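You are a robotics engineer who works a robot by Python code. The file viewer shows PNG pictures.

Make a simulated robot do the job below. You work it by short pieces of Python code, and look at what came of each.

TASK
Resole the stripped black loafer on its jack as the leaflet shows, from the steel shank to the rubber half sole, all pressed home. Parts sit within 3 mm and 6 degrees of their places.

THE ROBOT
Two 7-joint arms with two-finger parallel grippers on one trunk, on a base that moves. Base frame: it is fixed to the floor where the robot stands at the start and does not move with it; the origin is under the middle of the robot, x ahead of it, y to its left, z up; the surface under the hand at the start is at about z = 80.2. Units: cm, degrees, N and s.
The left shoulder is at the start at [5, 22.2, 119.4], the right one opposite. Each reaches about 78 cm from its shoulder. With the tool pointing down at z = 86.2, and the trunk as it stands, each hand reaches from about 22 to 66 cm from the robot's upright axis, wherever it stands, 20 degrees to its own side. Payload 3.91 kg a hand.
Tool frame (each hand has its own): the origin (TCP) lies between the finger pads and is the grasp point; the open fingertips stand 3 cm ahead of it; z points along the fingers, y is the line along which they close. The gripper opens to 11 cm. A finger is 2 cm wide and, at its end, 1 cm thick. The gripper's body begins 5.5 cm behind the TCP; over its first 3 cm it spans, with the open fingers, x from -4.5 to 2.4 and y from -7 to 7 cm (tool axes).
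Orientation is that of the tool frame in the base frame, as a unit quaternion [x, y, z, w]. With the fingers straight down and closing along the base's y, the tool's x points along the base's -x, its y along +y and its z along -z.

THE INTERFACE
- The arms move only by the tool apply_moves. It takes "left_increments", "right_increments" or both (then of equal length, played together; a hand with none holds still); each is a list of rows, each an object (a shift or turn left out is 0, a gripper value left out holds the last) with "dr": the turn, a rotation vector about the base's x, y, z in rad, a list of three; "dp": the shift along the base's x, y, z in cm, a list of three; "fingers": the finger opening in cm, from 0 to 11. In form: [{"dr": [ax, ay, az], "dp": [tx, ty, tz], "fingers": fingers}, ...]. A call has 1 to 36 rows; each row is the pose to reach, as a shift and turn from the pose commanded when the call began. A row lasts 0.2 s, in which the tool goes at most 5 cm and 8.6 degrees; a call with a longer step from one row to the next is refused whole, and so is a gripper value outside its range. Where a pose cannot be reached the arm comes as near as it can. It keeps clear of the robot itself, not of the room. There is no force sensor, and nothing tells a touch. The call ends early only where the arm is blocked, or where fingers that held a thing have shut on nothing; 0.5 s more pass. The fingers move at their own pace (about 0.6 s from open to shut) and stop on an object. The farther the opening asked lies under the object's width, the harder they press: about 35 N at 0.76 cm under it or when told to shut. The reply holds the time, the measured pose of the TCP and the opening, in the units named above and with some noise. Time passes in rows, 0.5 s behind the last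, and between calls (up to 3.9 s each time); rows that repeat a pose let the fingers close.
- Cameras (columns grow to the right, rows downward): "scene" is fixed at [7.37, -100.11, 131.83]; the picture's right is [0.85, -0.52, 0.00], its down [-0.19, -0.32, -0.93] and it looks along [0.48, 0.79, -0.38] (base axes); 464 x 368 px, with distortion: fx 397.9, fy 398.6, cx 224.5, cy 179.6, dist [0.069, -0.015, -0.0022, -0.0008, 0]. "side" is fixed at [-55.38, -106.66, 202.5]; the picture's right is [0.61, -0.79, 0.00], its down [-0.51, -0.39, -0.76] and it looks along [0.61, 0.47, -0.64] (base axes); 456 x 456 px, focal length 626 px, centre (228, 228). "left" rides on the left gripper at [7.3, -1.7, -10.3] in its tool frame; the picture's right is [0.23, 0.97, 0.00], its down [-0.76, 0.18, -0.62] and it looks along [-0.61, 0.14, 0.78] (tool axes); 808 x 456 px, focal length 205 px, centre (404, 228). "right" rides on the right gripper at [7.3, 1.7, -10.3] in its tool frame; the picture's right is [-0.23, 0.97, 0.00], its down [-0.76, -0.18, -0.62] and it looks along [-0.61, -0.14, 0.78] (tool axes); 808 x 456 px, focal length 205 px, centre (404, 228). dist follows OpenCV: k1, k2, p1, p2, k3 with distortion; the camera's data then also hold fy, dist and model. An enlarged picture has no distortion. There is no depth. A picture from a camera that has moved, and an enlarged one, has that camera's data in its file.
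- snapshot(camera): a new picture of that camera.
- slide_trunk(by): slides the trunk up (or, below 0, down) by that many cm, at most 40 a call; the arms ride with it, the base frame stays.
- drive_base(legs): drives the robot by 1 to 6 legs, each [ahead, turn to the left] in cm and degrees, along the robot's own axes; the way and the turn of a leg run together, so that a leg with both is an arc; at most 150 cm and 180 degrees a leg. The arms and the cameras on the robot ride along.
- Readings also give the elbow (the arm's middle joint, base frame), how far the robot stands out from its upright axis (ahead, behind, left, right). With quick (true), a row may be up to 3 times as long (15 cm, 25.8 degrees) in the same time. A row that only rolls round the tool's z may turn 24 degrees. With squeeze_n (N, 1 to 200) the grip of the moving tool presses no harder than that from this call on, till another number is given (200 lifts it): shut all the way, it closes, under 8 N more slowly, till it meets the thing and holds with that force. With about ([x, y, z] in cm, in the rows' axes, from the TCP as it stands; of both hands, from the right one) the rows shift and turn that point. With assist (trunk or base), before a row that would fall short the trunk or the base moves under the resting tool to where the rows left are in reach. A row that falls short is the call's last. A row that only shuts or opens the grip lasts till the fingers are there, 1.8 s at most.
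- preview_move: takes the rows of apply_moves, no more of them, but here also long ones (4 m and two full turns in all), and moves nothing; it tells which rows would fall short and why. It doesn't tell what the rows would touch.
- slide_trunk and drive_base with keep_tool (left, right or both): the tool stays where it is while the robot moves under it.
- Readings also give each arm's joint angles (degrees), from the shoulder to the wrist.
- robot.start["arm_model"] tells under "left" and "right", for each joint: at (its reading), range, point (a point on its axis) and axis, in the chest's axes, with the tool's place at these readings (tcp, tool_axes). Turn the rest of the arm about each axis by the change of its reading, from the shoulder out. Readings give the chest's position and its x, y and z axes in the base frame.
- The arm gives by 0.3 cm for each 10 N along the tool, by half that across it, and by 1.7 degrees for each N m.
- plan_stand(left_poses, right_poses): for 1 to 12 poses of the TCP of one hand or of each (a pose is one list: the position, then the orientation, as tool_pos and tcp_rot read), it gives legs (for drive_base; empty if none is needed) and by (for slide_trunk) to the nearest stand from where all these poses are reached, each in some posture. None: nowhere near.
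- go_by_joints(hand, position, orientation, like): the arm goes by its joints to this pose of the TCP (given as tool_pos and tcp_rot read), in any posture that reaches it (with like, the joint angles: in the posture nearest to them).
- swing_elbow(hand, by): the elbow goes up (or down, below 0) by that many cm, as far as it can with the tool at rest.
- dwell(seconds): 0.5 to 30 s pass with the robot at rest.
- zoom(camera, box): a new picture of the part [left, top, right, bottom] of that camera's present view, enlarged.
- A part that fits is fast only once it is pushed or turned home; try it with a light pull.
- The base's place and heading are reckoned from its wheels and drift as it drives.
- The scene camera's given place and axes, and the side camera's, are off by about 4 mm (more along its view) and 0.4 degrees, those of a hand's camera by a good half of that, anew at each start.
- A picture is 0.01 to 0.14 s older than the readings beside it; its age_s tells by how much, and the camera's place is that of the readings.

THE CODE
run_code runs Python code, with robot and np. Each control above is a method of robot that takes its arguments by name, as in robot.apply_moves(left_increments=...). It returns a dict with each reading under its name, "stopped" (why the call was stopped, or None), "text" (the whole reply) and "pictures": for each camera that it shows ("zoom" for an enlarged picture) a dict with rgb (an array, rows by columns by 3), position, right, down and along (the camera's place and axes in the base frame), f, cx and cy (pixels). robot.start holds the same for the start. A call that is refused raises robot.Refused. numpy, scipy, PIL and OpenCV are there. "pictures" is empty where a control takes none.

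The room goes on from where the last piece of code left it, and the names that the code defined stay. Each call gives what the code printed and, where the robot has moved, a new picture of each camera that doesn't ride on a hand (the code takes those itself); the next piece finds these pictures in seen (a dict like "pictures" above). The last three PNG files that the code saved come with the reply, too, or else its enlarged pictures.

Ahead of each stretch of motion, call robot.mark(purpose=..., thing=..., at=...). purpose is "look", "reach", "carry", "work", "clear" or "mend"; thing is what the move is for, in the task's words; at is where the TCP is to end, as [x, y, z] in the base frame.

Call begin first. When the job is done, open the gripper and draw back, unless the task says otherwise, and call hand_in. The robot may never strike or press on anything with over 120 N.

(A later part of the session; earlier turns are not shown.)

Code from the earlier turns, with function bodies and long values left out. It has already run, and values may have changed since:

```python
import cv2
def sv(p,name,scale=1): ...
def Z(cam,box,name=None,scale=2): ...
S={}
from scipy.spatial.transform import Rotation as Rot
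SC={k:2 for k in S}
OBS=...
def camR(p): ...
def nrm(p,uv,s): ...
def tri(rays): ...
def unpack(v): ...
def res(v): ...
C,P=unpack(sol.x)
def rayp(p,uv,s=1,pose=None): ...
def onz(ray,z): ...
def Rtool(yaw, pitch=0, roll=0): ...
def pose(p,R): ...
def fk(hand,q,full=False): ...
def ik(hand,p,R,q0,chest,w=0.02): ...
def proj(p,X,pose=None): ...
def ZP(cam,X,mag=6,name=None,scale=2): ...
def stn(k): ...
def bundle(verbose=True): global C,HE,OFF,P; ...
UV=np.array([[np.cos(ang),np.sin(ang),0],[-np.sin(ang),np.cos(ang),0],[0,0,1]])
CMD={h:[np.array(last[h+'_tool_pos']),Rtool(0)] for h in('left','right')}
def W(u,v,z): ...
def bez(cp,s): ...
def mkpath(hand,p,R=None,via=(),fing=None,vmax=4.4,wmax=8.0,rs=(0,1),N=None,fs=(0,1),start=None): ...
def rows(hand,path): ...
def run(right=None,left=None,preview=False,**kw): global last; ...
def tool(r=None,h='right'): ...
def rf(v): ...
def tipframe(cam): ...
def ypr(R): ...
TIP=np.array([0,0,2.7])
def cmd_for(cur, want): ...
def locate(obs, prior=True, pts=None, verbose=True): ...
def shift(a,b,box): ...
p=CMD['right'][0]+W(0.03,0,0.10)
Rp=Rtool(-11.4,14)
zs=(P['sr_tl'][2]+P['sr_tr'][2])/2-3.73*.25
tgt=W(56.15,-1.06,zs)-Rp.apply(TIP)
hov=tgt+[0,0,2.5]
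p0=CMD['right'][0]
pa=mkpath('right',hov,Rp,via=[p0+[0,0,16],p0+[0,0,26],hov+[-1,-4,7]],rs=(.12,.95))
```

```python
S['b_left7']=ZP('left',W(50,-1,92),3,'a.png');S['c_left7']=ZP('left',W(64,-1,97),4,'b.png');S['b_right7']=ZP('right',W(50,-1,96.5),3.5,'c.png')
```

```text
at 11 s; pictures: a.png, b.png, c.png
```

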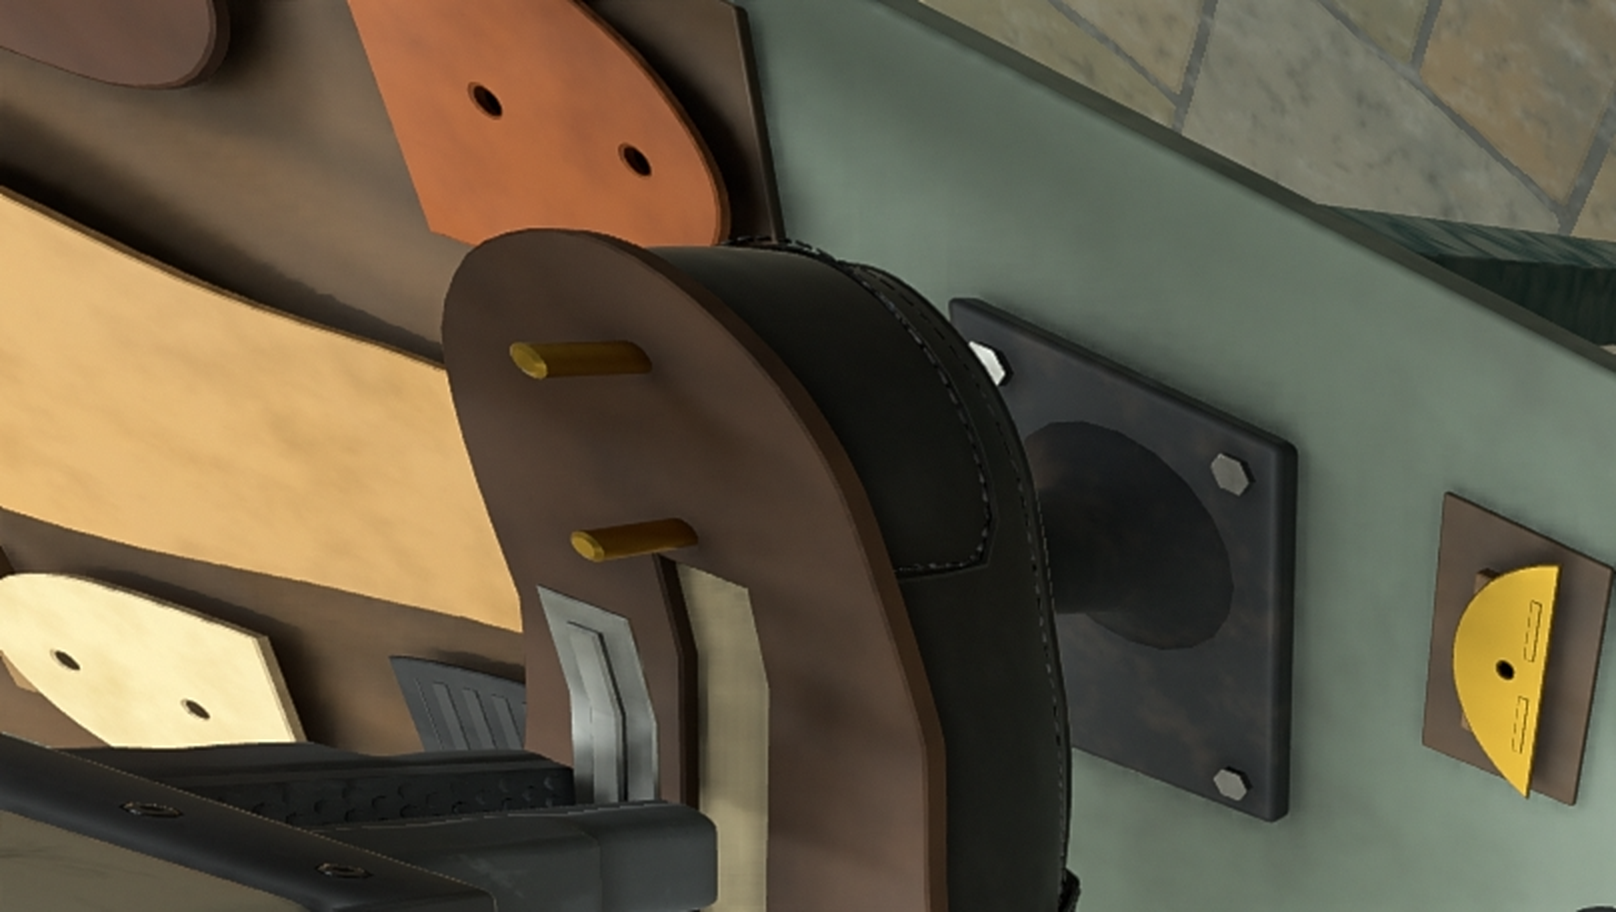

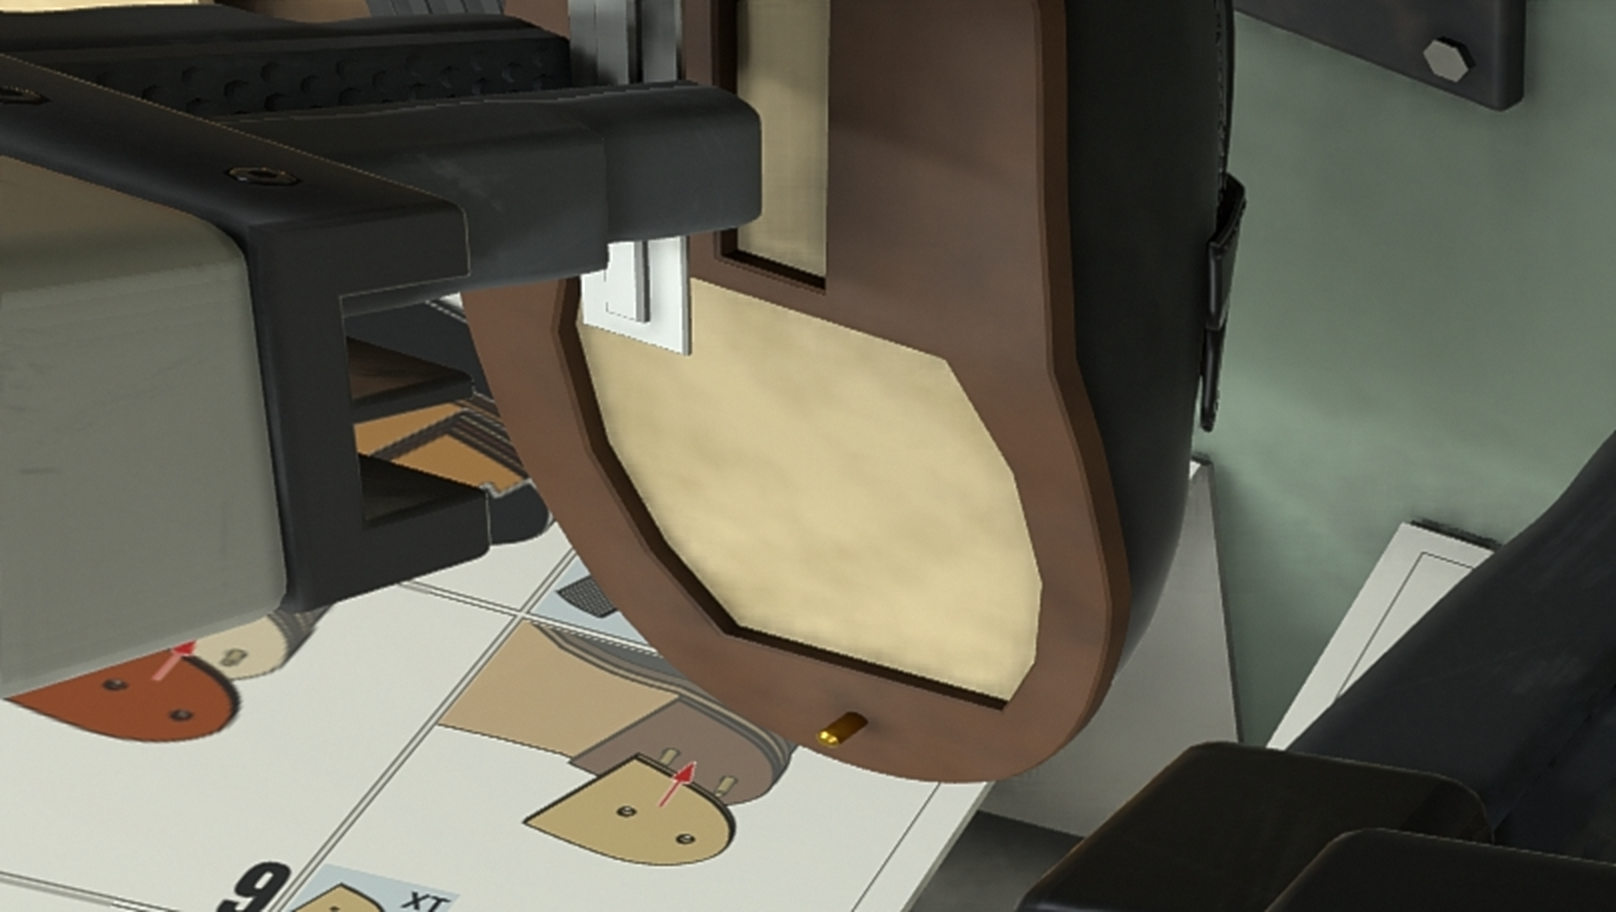

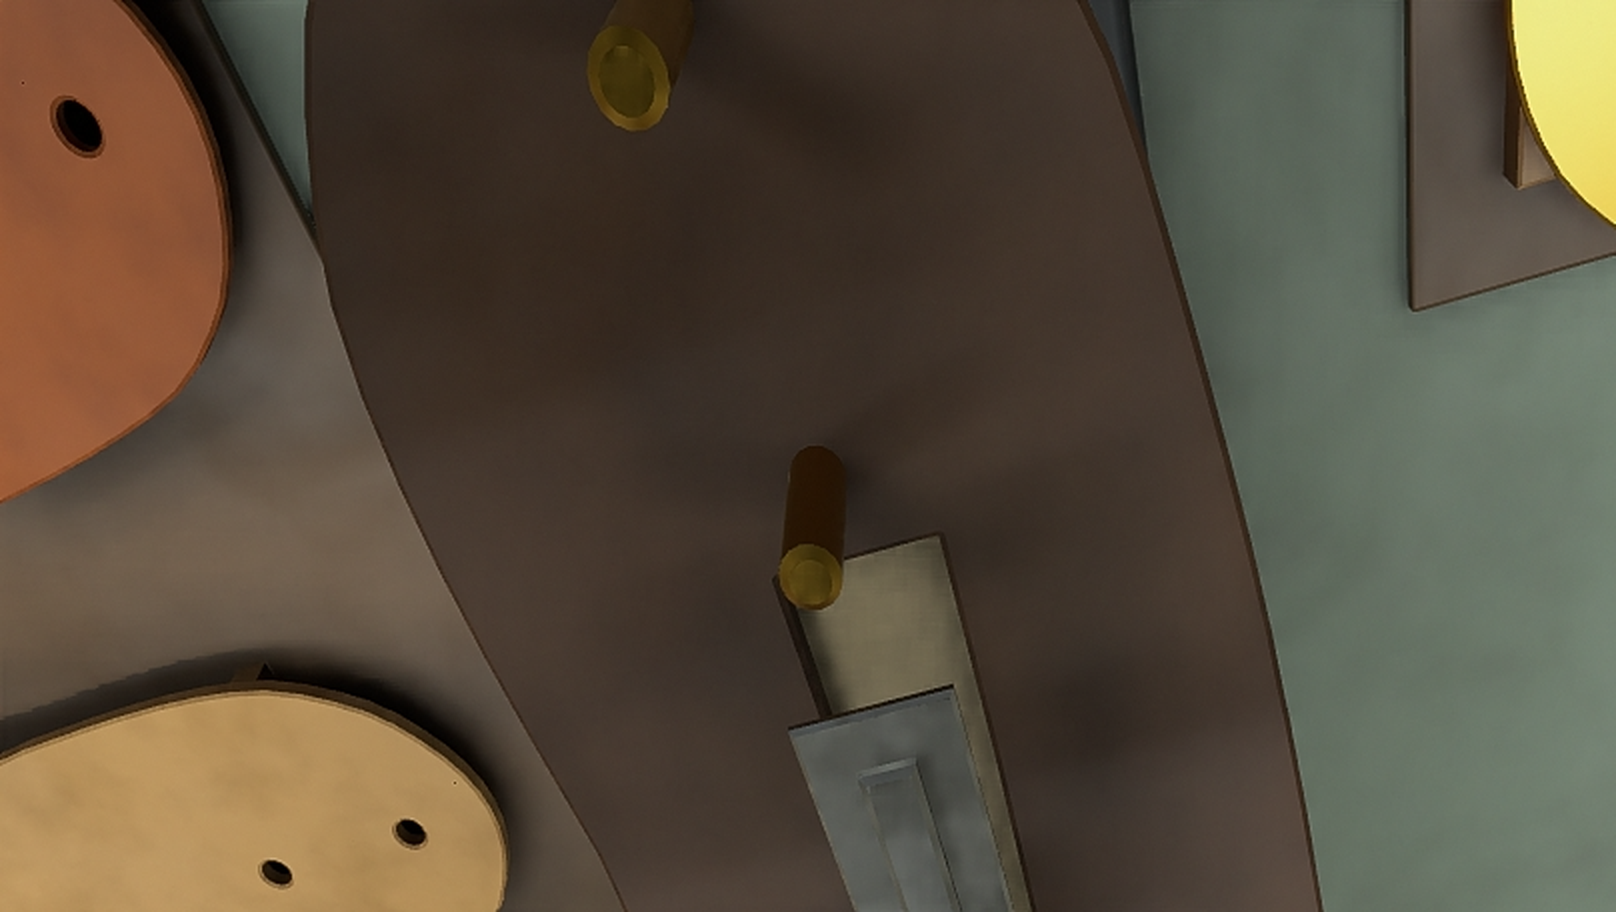

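```python
for k in S: SC.setdefault(k,2)
OBS.update({
'a_right7':dict(or_h1=(329,88),or_h2=(228,134),os_h1=(519,491),os_h2=(443,515),cr_h1=(306,772),cr_h2=(364,763),tp_f=(1242,159),cr_cf=(455,801),h7_tr=(870,834)),
'b_right7':dict(p1t=(626,82),p2t=(810,582),sr_hr=(772,578),sr_hl=(943,532),h7_hr=(789,732),h7_hl=(955,688)),
'a_left7':dict(p2t=(712,199),p2b=(846,181),sr_hr=(806,208),sr_hl=(931,256),sr_tr=(845,714),sr_tl=(956,751),cr_bl=(1075,814),h7_hr=(651,252),h7_hl=(773,296),h7_tr=(714,780),h7_tl=(818,811),cr_h1=(21,352),cr_h2=(196,417),b_nl=(1574,103),b_fl=(1576,517)),
'b_left7':dict(p1t=(524,360),or_h1=(634,159),or_h2=(484,100),tp_h=(1504,670),tp_n=(1558,565),tp_f=(1527,797)),
'c_left7':dict(p3t=(826,739),p3b=(855,721),cr_fr=(724,635),cr_fl=(1003,713)),
's7_scene':dict(h7_hl=(319,319),h7_hr=(334,339),h7_tl=(668,218),h7_tr=(685,233)),
})
OBS['b_left2']['p3t']=(663,710)
bundle()
for n in ['sr_hl','sr_hr','sr_tl','sr_tr','h7_hl','h7_hr','h7_tl','h7_tr','p1t','p2t','p3t','p1b','p2b','p3b','cr_bl','cr_br','cr_fl','cr_fr','mat_nl']: print(n,UV@P[n])
tp,tR=tipframe(C['right7']); print(UV@tp,ypr(tR))
```

```text
rms 0.6949141394776887 HE [[ 0.099 -0.112 -0.066]
 [ 0.154 -0.008  0.193]] [[ 0.249  0.124  0.151]
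 [-0.071 -0.012  0.127]] off [-0.122 -0.011] -0.07586678140940804
scene [-0.447 -0.396  0.087] [-0.297 -0.016  0.086]
side [ 0.006 -0.028  0.426] [0.232 0.05  0.022]
right [-0.024  0.091 -0.155] [ 0.089 -0.125 -0.215]
left [-0.281  0.03  -0.006] [ 0.127  0.301 -0.132]
right2 [ 0.143  0.14  -0.208] [ 0.054 -0.115 -0.083]
left2 [-0.173  0.12  -0.094] [ 0.212  0.314 -0.068]
right3 [-0.099  0.15  -0.159] [ 0.088 -0.008 -0.114]
right7 [ 0.236  0.072 -0.079] [ 0.084 -0.052 -0.096]
left7 [-0.148  0.034  0.028] [ 0.101  0.291 -0.008]
out m2_left ck_nn [ 0.123 -1.285]
out lo_left p2b [ 1.364 -0.196]
out heel_scene tp_n [ 0.944 -1.458]
out hs_scene hs_lf [-1.668  1.001]
out c_right2 hs_lf [-0.116  1.383]
sr_hl [51.539 -0.101 95.095]
sr_hr [51.535 -1.702 95.109]
sr_tl [59.836 -0.122 96.682]
sr_tr [59.812 -1.728 96.699]
h7_hl [51.672 -0.104 97.71 ]
h7_hr [51.672 -1.513 97.72 ]
h7_tl [59.807 -0.186 99.205]
h7_tr [59.756 -1.51  99.271]
p1t [47.729 -1.134 97.165]
p2t [50.821 -1.045 97.172]
p3t [70.993 -1.548 97.516]
p1b [47.718 -1.115 95.181]
p2b [50.826 -0.996 95.174]
p3b [71.012 -1.548 96.811]
cr_bl [60.444  1.584 96.697]
cr_br [60.4   -3.926 96.717]
cr_fl [69.636  1.253 96.674]
cr_fr [69.578 -3.643 96.692]
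mat_nl [44.359 -9.683 80.591]
[56.194 -0.829 98.299] [-11.76   13.974   0.139]
at 11 s; pictures: none, as the robot has not moved
```

```python
p=CMD['right'][0]+W(-0.045,-0.085,-2.3)
r=run(mkpath('right',p,Rot.from_euler('z',0.12,degrees=True)*CMD['right'][1],N=3))
S['a_right8']=ZP('right',W(52,-1,96),2.2,'a.png');S['a8_left7']=ZP('left',W(55,-1,96),5,'b.png');S['s8_scene']=ZP('scene',W(55,-1,97),6,'c.png',2)
```

```text
right n 3 t 11.8 pos [54.11, -12.12, 98.64] err [-0.021 -0.037 -0.038] rot [ 0.147  0.007 -0.273] w 1.32 q [74.3, 36.9, -77.0, 116.5, 66.0, -97.9, 86.8] el [41.37, -38.4, 113.14] chest 119.48
at 12 s; pictures: scene, side, a.png, b.png, c.png
```

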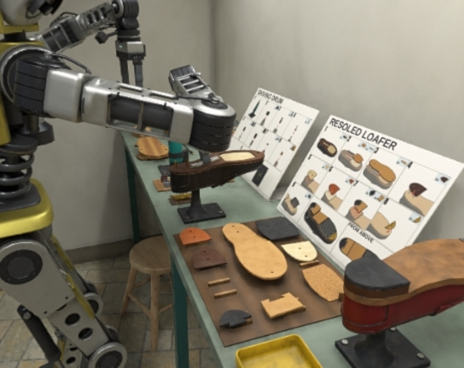

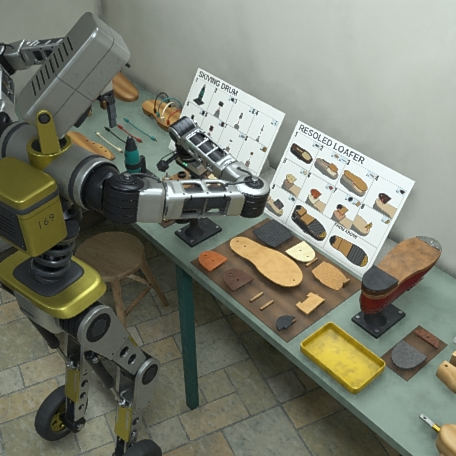

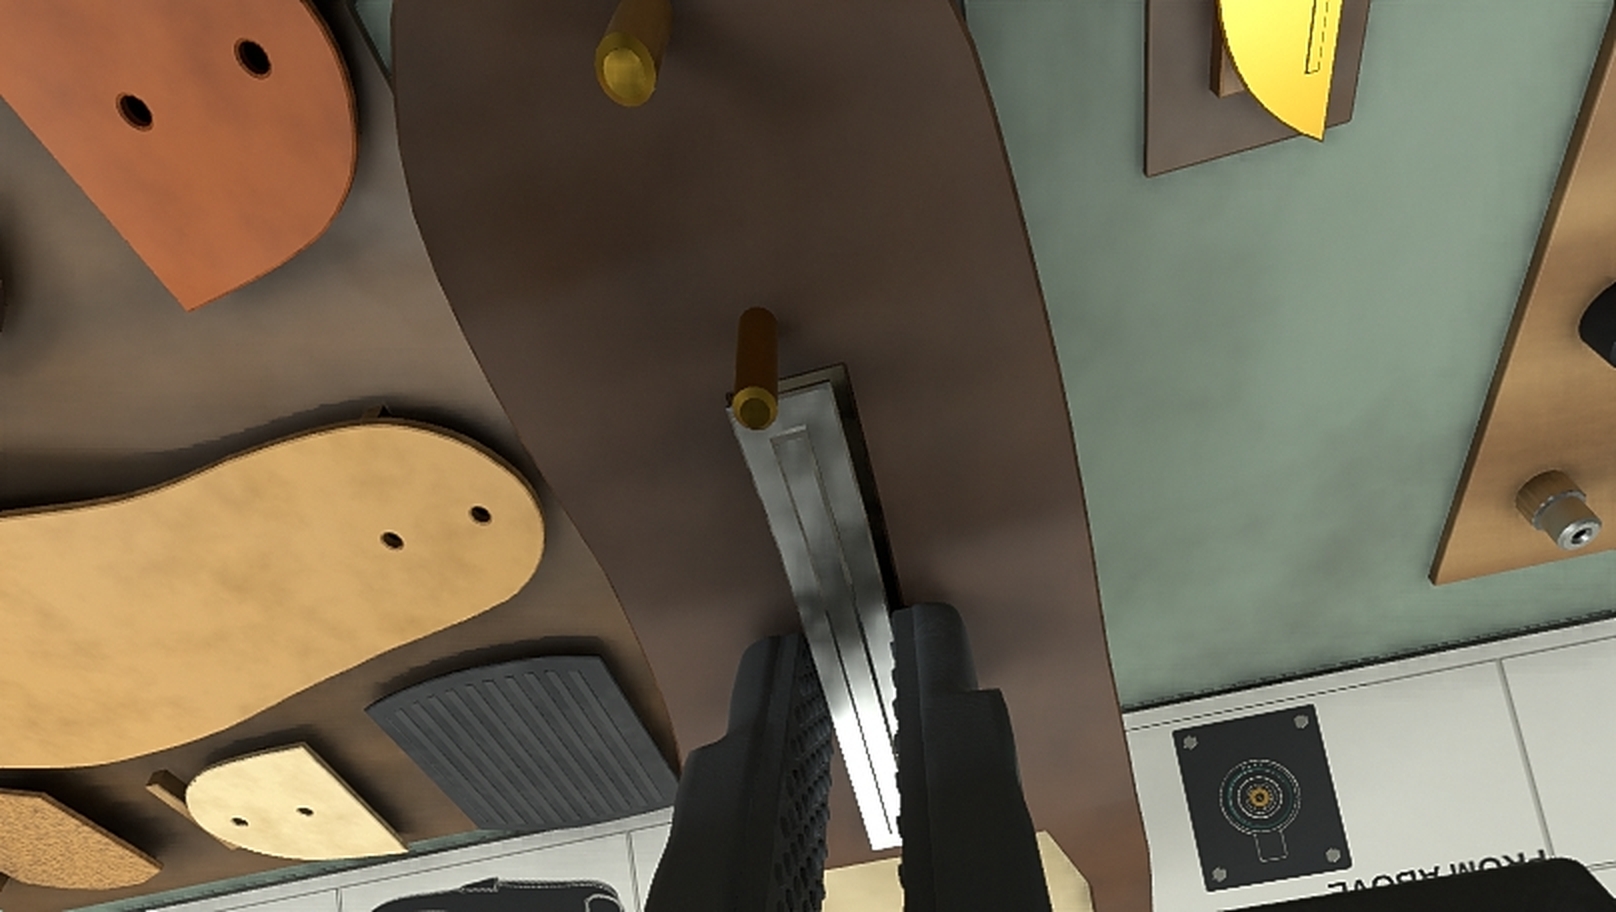

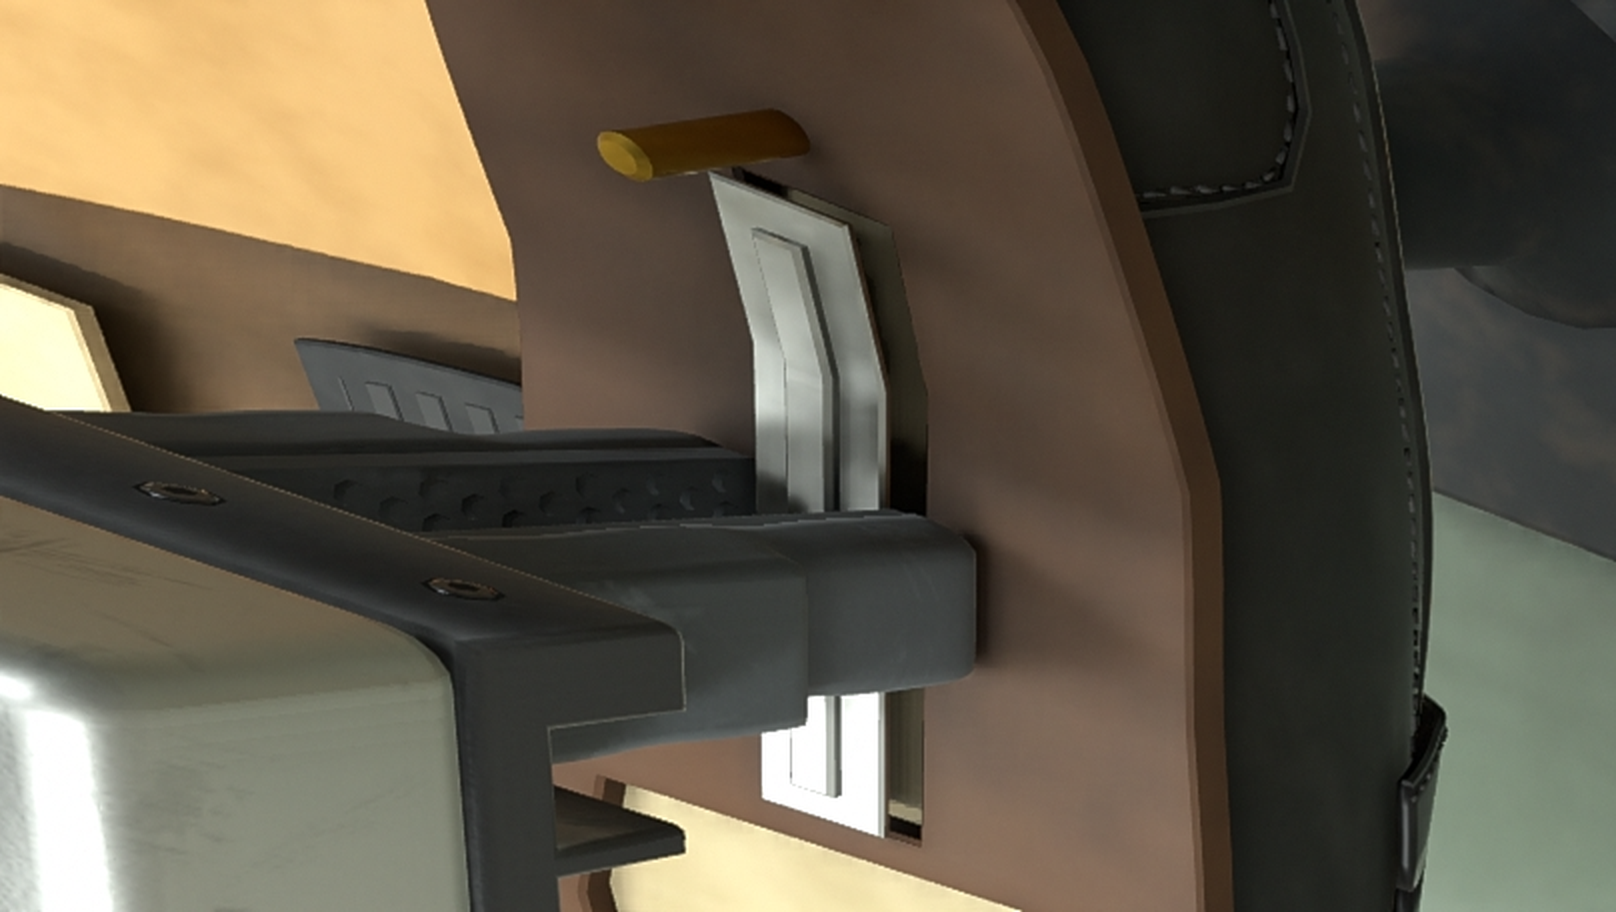

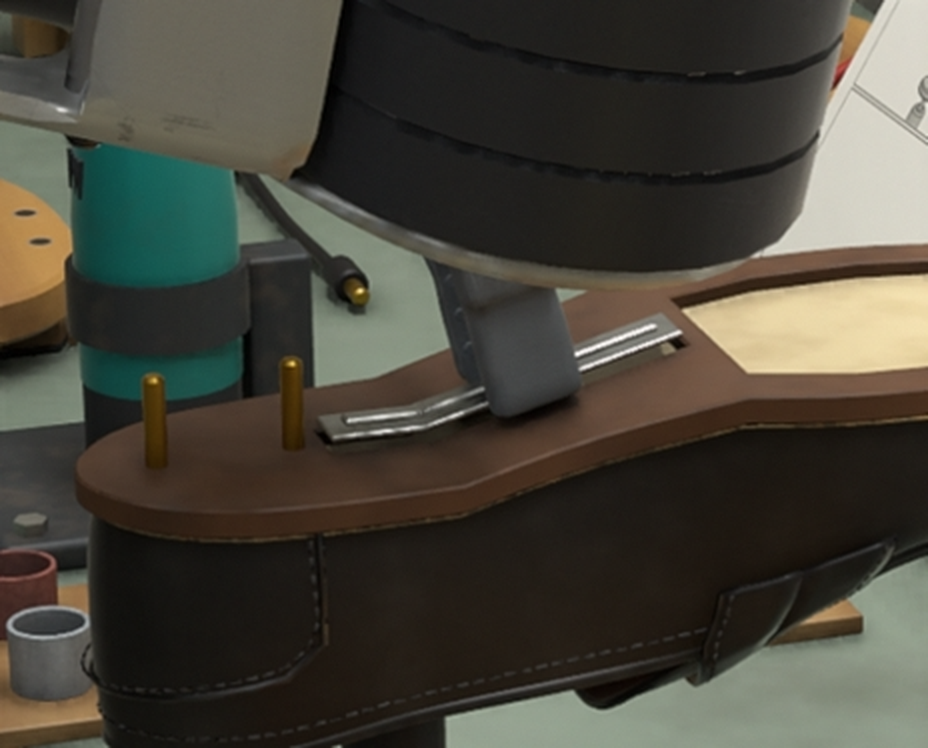

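```python
C['right8']=locate({'a_right8':dict(p1t=(625,75),p2t=(755,412),sr_hl=(845,362),or_h1=(252,58),or_h2=(134,111),os_h1=(480,514),os_h2=(392,540),tp_f=(1322,141),cr_h2=(305,811))})
def T3(*obs):
    rs=[rayp(S[k],uv,SC.get(k,2),C[stn(k)]) for k,uv in obs]; X=tri(rs)
    e=[np.linalg.norm(np.cross(X-o,d/np.linalg.norm(d))) for o,d in rs]
    return UV@X,np.round(e,3)
print('hr',*T3(('a8_left7',(709,172)),('s8_scene',(332,438)),('a_right8',(726,409))))
print('hl',*T3(('a8_left7',(848,225)),('s8_scene',(317,417)),('a_right8',(831,381))))
print('tr',*T3(('a8_left7',(762,798)),('s8_scene',(682,331)),('a_right8',(873,850))))
print('tl',*T3(('a8_left7',(883,836)),('s8_scene',(663,313))))
print('sr_hl',*T3(('a8_left7',(891,228)),('a_right8',(845,362))))
tp,tR=tipframe(C['right8']); print(UV@tp,ypr(tR))
```

```text
loc d [-0.049  0.084  0.106] [ 0.031 -0.069 -0.031] res {'p1t': 0.6, 'p2t': 0.5, 'sr_hl': 1.2, 'or_h1': 0.8, 'or_h2': 0.5, 'os_h1': 0.5, 'os_h2': 0.5, 'tp_f': 0.5, 'cr_h2': 0.2}
hr [51.522 -1.686 95.49 ] [0.022 0.012 0.023]
hl [51.535 -0.282 95.48 ] [0.022 0.024 0.015]
tr [59.608 -1.692 97.034] [0.02  0.021 0.006]
tl [59.623 -0.317 97.009] [0.028 0.028]
sr_hl [51.529 -0.09  95.109] [0.012 0.012]
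[56.068 -1.024 96.038] [-11.626  14.033   0.167]
at 12 s; pictures: none, as the robot has not moved
```

```python
p=CMD['right'][0]+W(0.10,0.075,-0.14)
r=run(mkpath('right',p,N=1))
S['a9_left7']=ZP('left',W(55,-1,96),5,'b.png');S['s9_scene']=ZP('scene',W(55,-1,97),6,'c.png',2)
```

```text
right n 1 t 12.2 pos [54.25, -11.8, 98.53] err [ 0.006  0.229 -0.008] rot [ 0.134  0.022 -0.149] w 1.32 q [74.1, 36.7, -77.1, 116.3, 65.9, -97.8, 86.8] el [41.91, -38.45, 112.99] chest 119.48
at 12 s; pictures: scene, side, b.png, c.png
```

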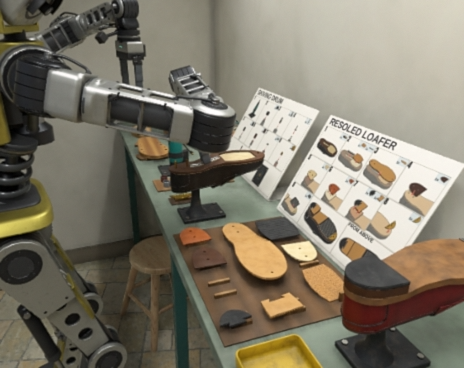

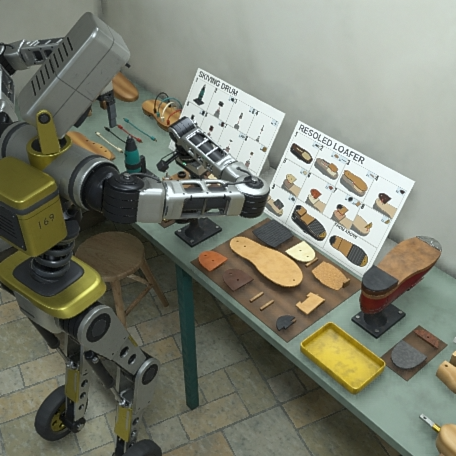

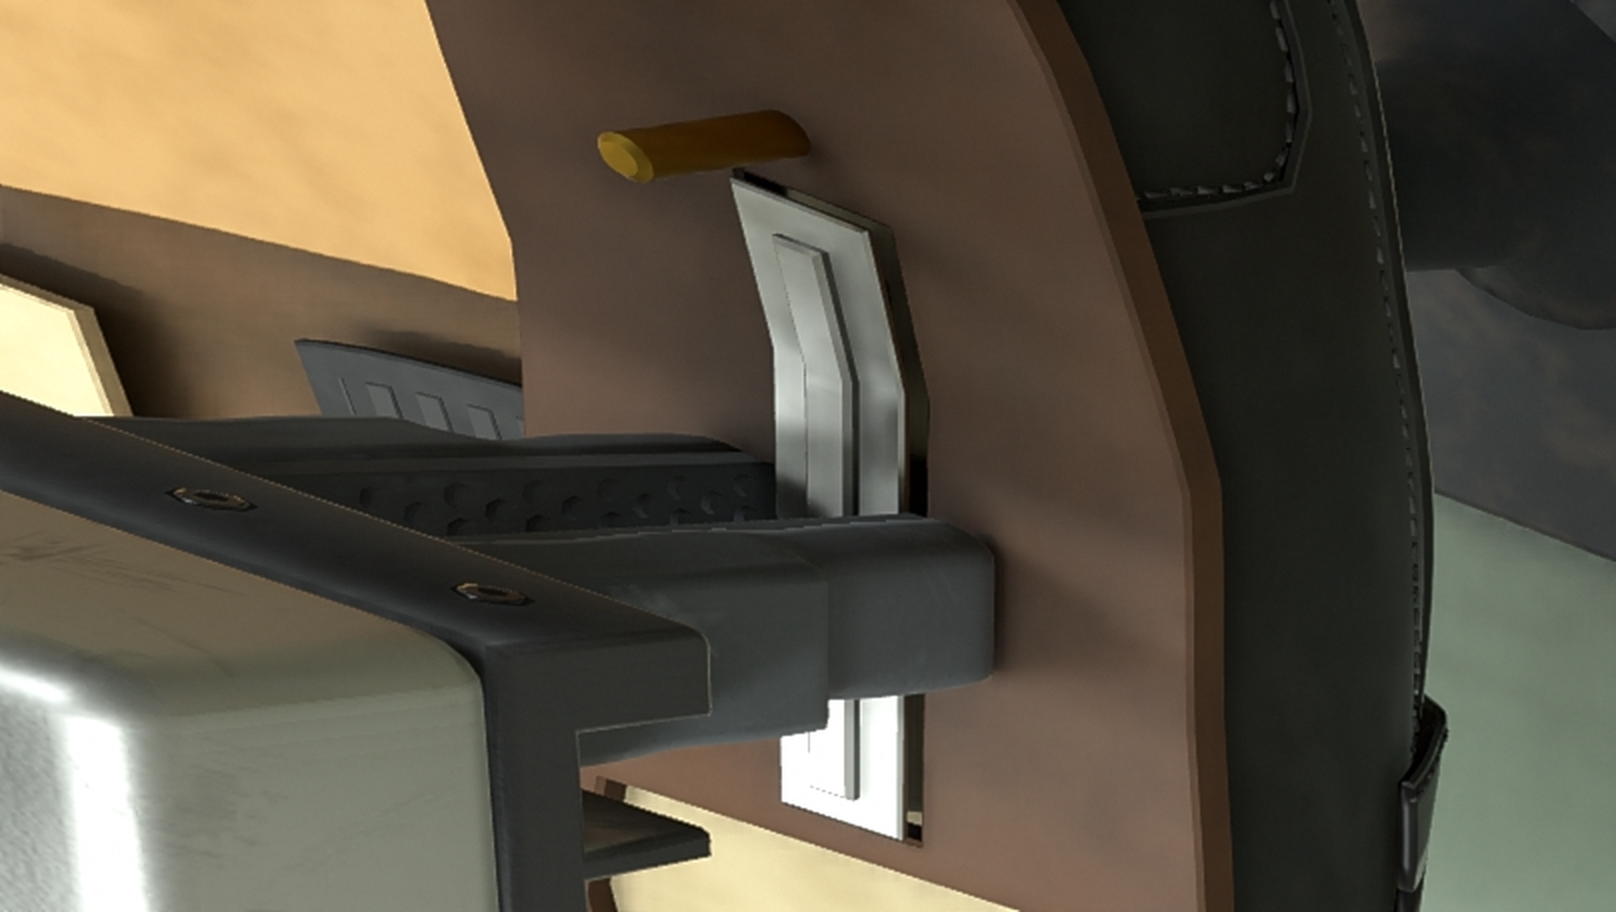

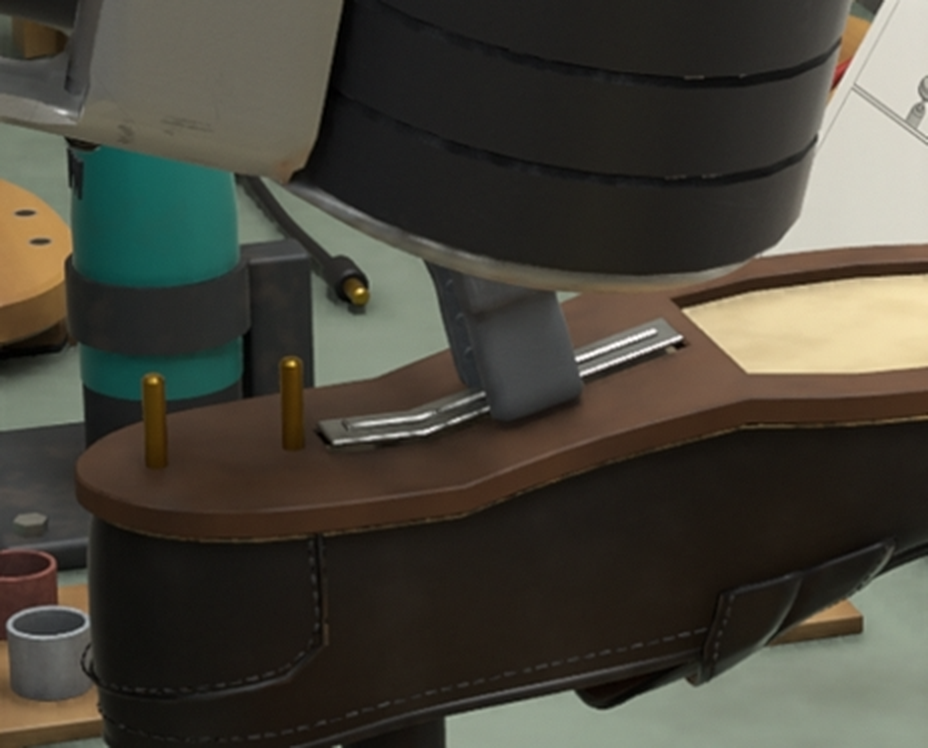

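```python
print('hr',*T3(('a9_left7',(730,178)),('s9_scene',(333,442))))
print('hl',*T3(('a9_left7',(868,232)),('s9_scene',(318,421))))
print('tr',*T3(('a9_left7',(782,801)),('s9_scene',(683,336))))
print('tl',*T3(('a9_left7',(902,839)),('s9_scene',(664,317))))
print(shift(S['a8_left7'],S['a9_left7'],(290,50,350,95)))
```

```text
hr [51.56  -1.57  95.357] [0.002 0.002]
hl [51.586 -0.173 95.353] [0.015 0.015]
tr [59.666 -1.596 96.883] [0.017 0.017]
tl [59.678 -0.218 96.874] [0.031 0.031]
[0.179 0.507]
at 12 s; pictures: none, as the robot has not moved
```

```python
p=CMD['right'][0]+W(0.06,-0.015,0.0);R=CMD['right'][1]
r=run([(p,R,None),(p,R,None),(p,R,2.4)])
S['a10_left7']=ZP('left',W(55,-1,96),5,'b.png');S['s10_scene']=ZP('scene',W(55,-1,97),6,'c.png',2);S['a_right10']=ZP('right',W(54,-1,96),3,'a.png')
```

```text
right n 3 t 13.1 pos [54.31, -12.08, 98.5] err [ 0.01  -0.024 -0.038] rot [ 0.134  0.022 -0.149] w 2.41 q [74.1, 36.7, -77.1, 116.1, 65.8, -97.7, 86.6] el [41.91, -38.45, 112.99] chest 119.48
at 13 s; pictures: scene, side, b.png, c.png, a.png
```

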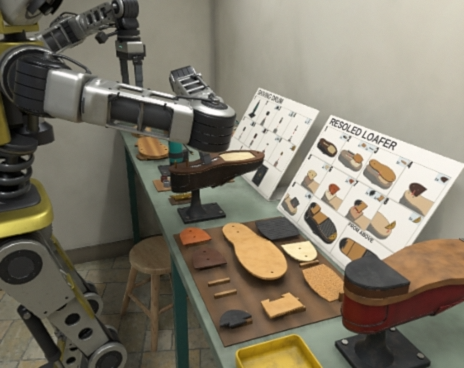

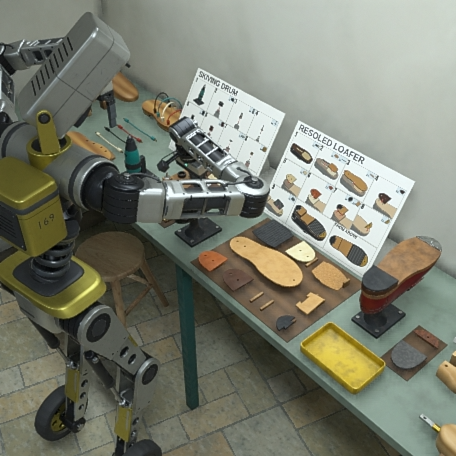

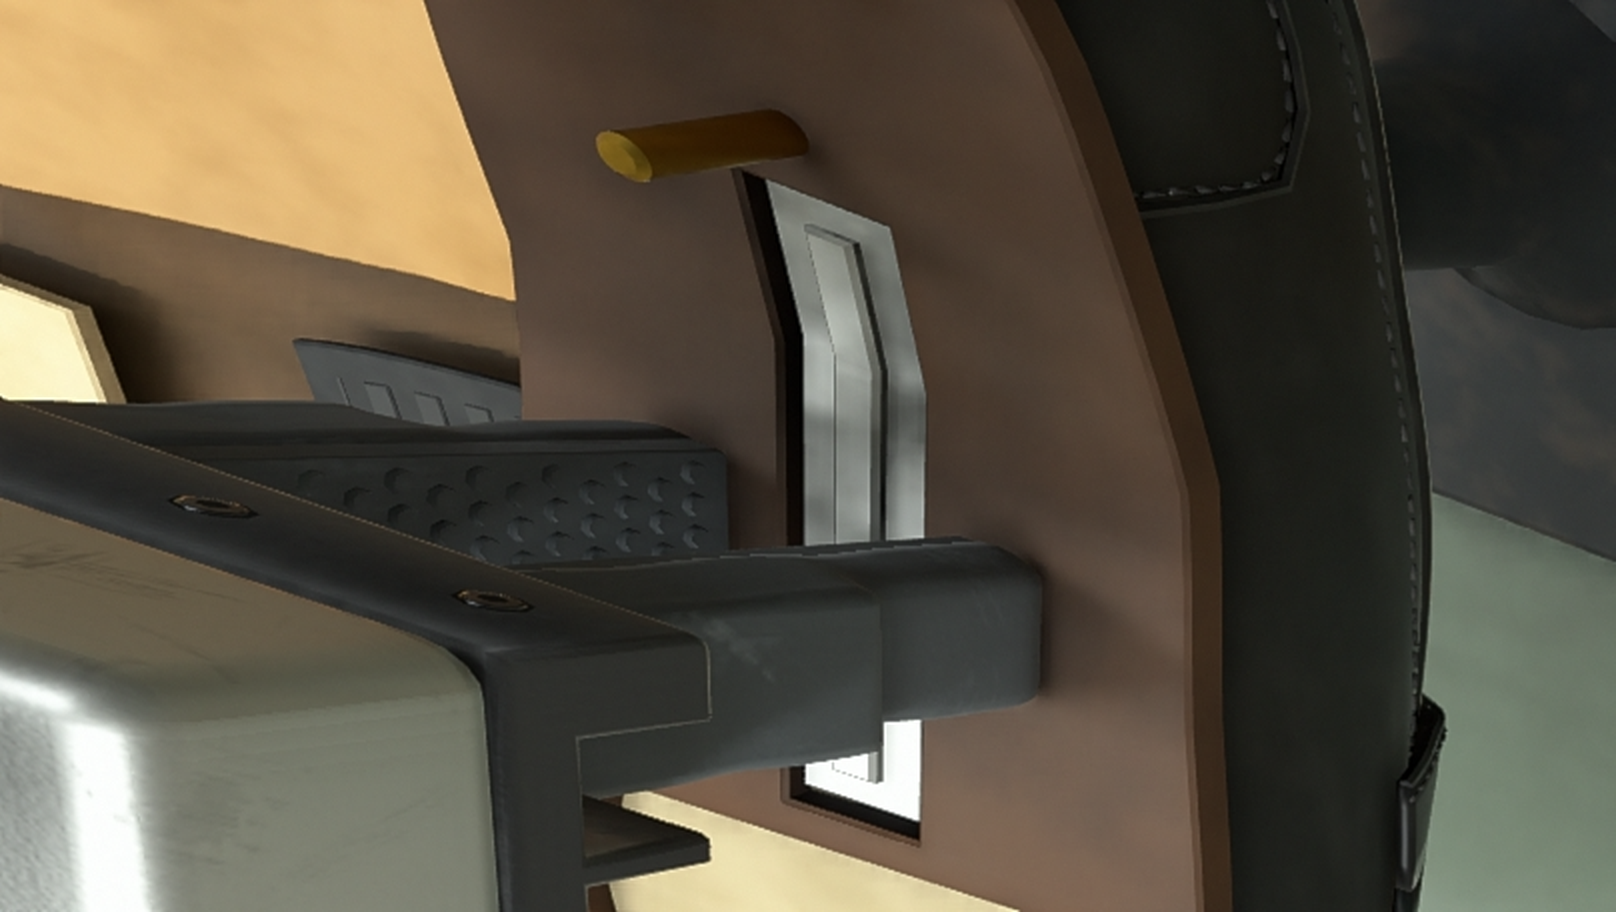

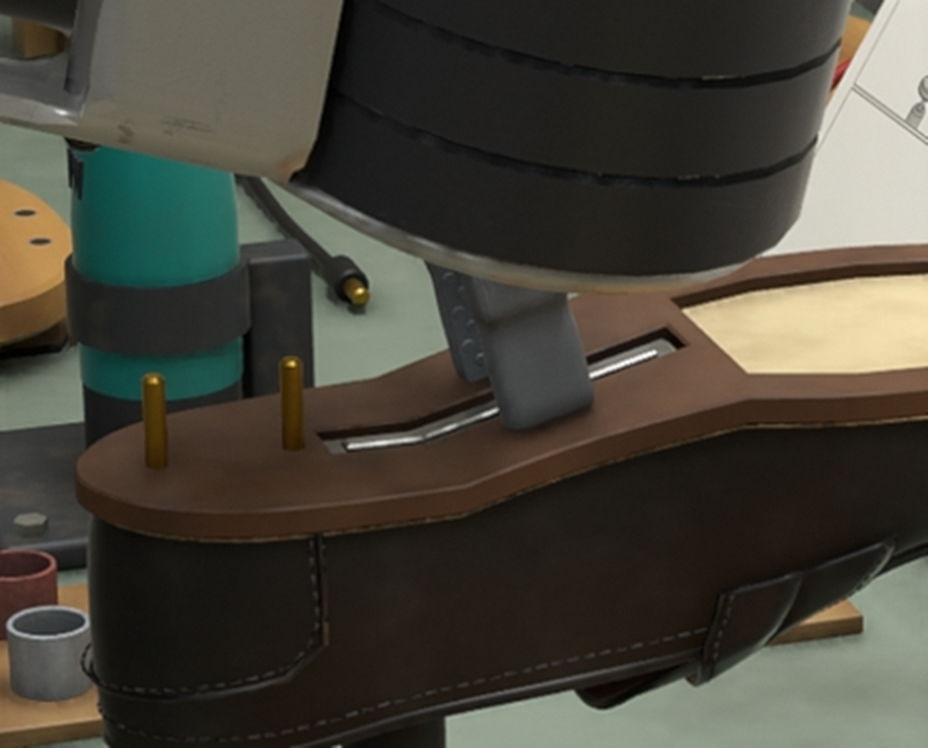

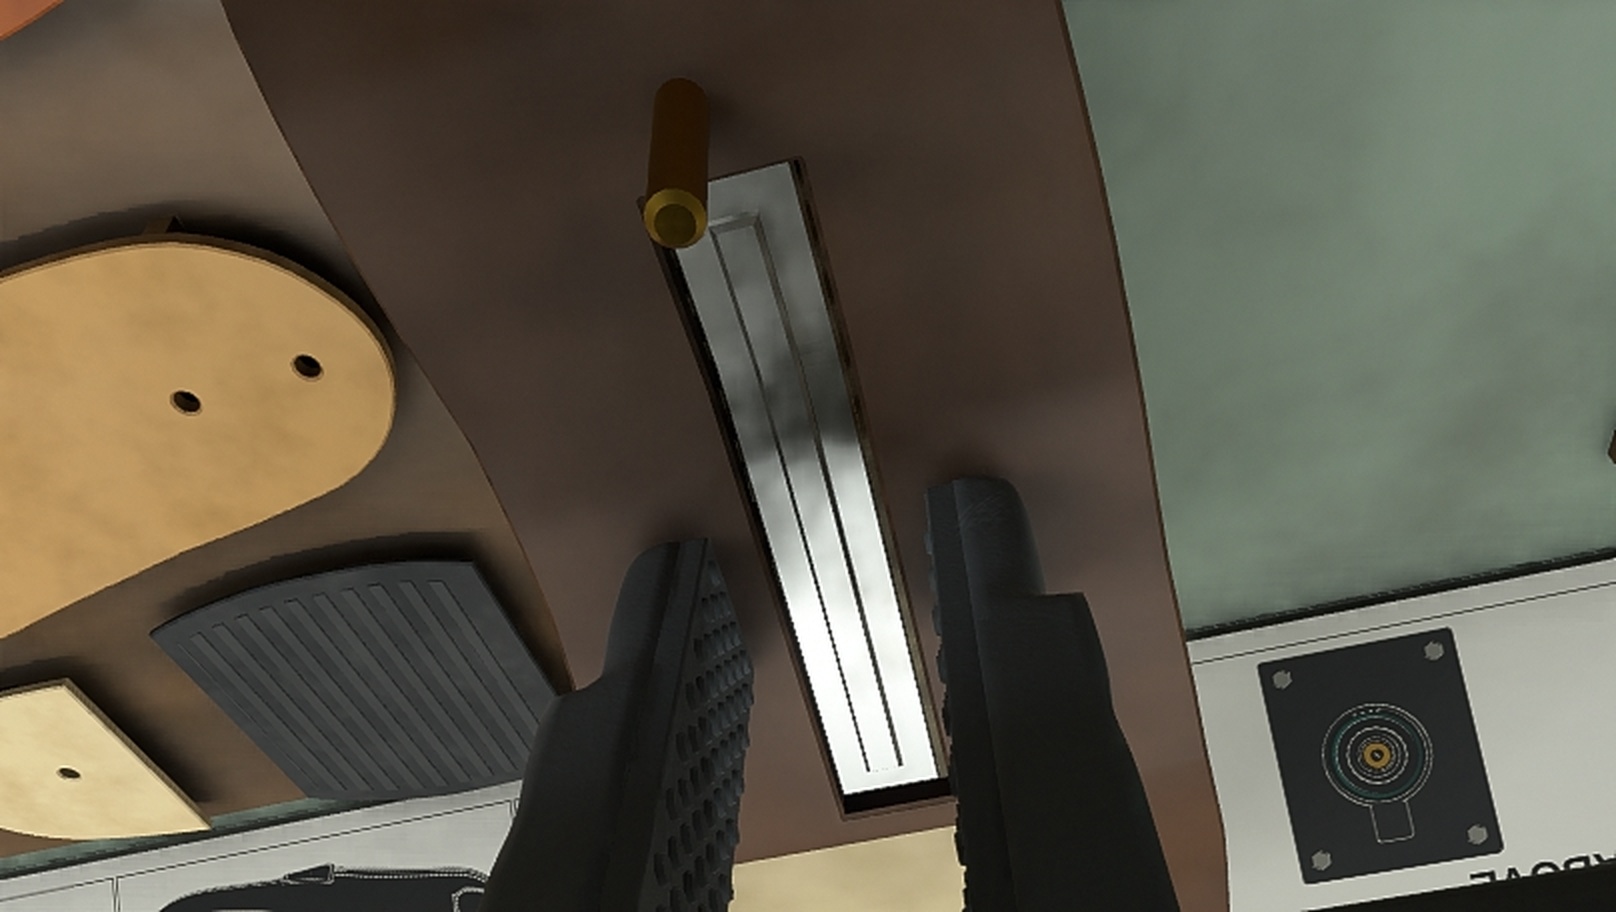

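```python
p0,R=CMD['right']
over=p0+W(-0.1,-2.5,0.25)
robot.mark(purpose='work',thing='steel shank',at=[float(x) for x in over+[0,0,-0.5]])
pa=[(p0+W(0,-0.6,0.35),R,3.2),(p0+W(-0.1,-2.0,0.45),R,4.0),(over,R,4.0),(over+[0,0,-0.3],R,4.0),(over+[0,0,-0.7],R,4.0),(over+W(0.08,0,-1.1),R,4.0),(over+W(0.16,0,-1.45),R,4.0)]
r=run(pa)
S['a11_left7']=ZP('left',W(55,-1,96),5,'b.png');S['s11_scene']=ZP('scene',W(55,-1,97),6,'c.png',2);S['a_right11']=ZP('right',W(54,-1,96),3,'a.png')
```

```text
right n 7 t 14.7 pos [53.71, -14.47, 98.19] err [-0.155  0.048  0.852] rot [ 0.632 -0.727 -0.082] w 3.96 q [72.6, 42.3, -76.2, 119.5, 65.3, -95.9, 84.5] el [39.92, -40.88, 113.08] chest 119.42
at 15 s; pictures: scene, side, b.png, c.png, a.png
```

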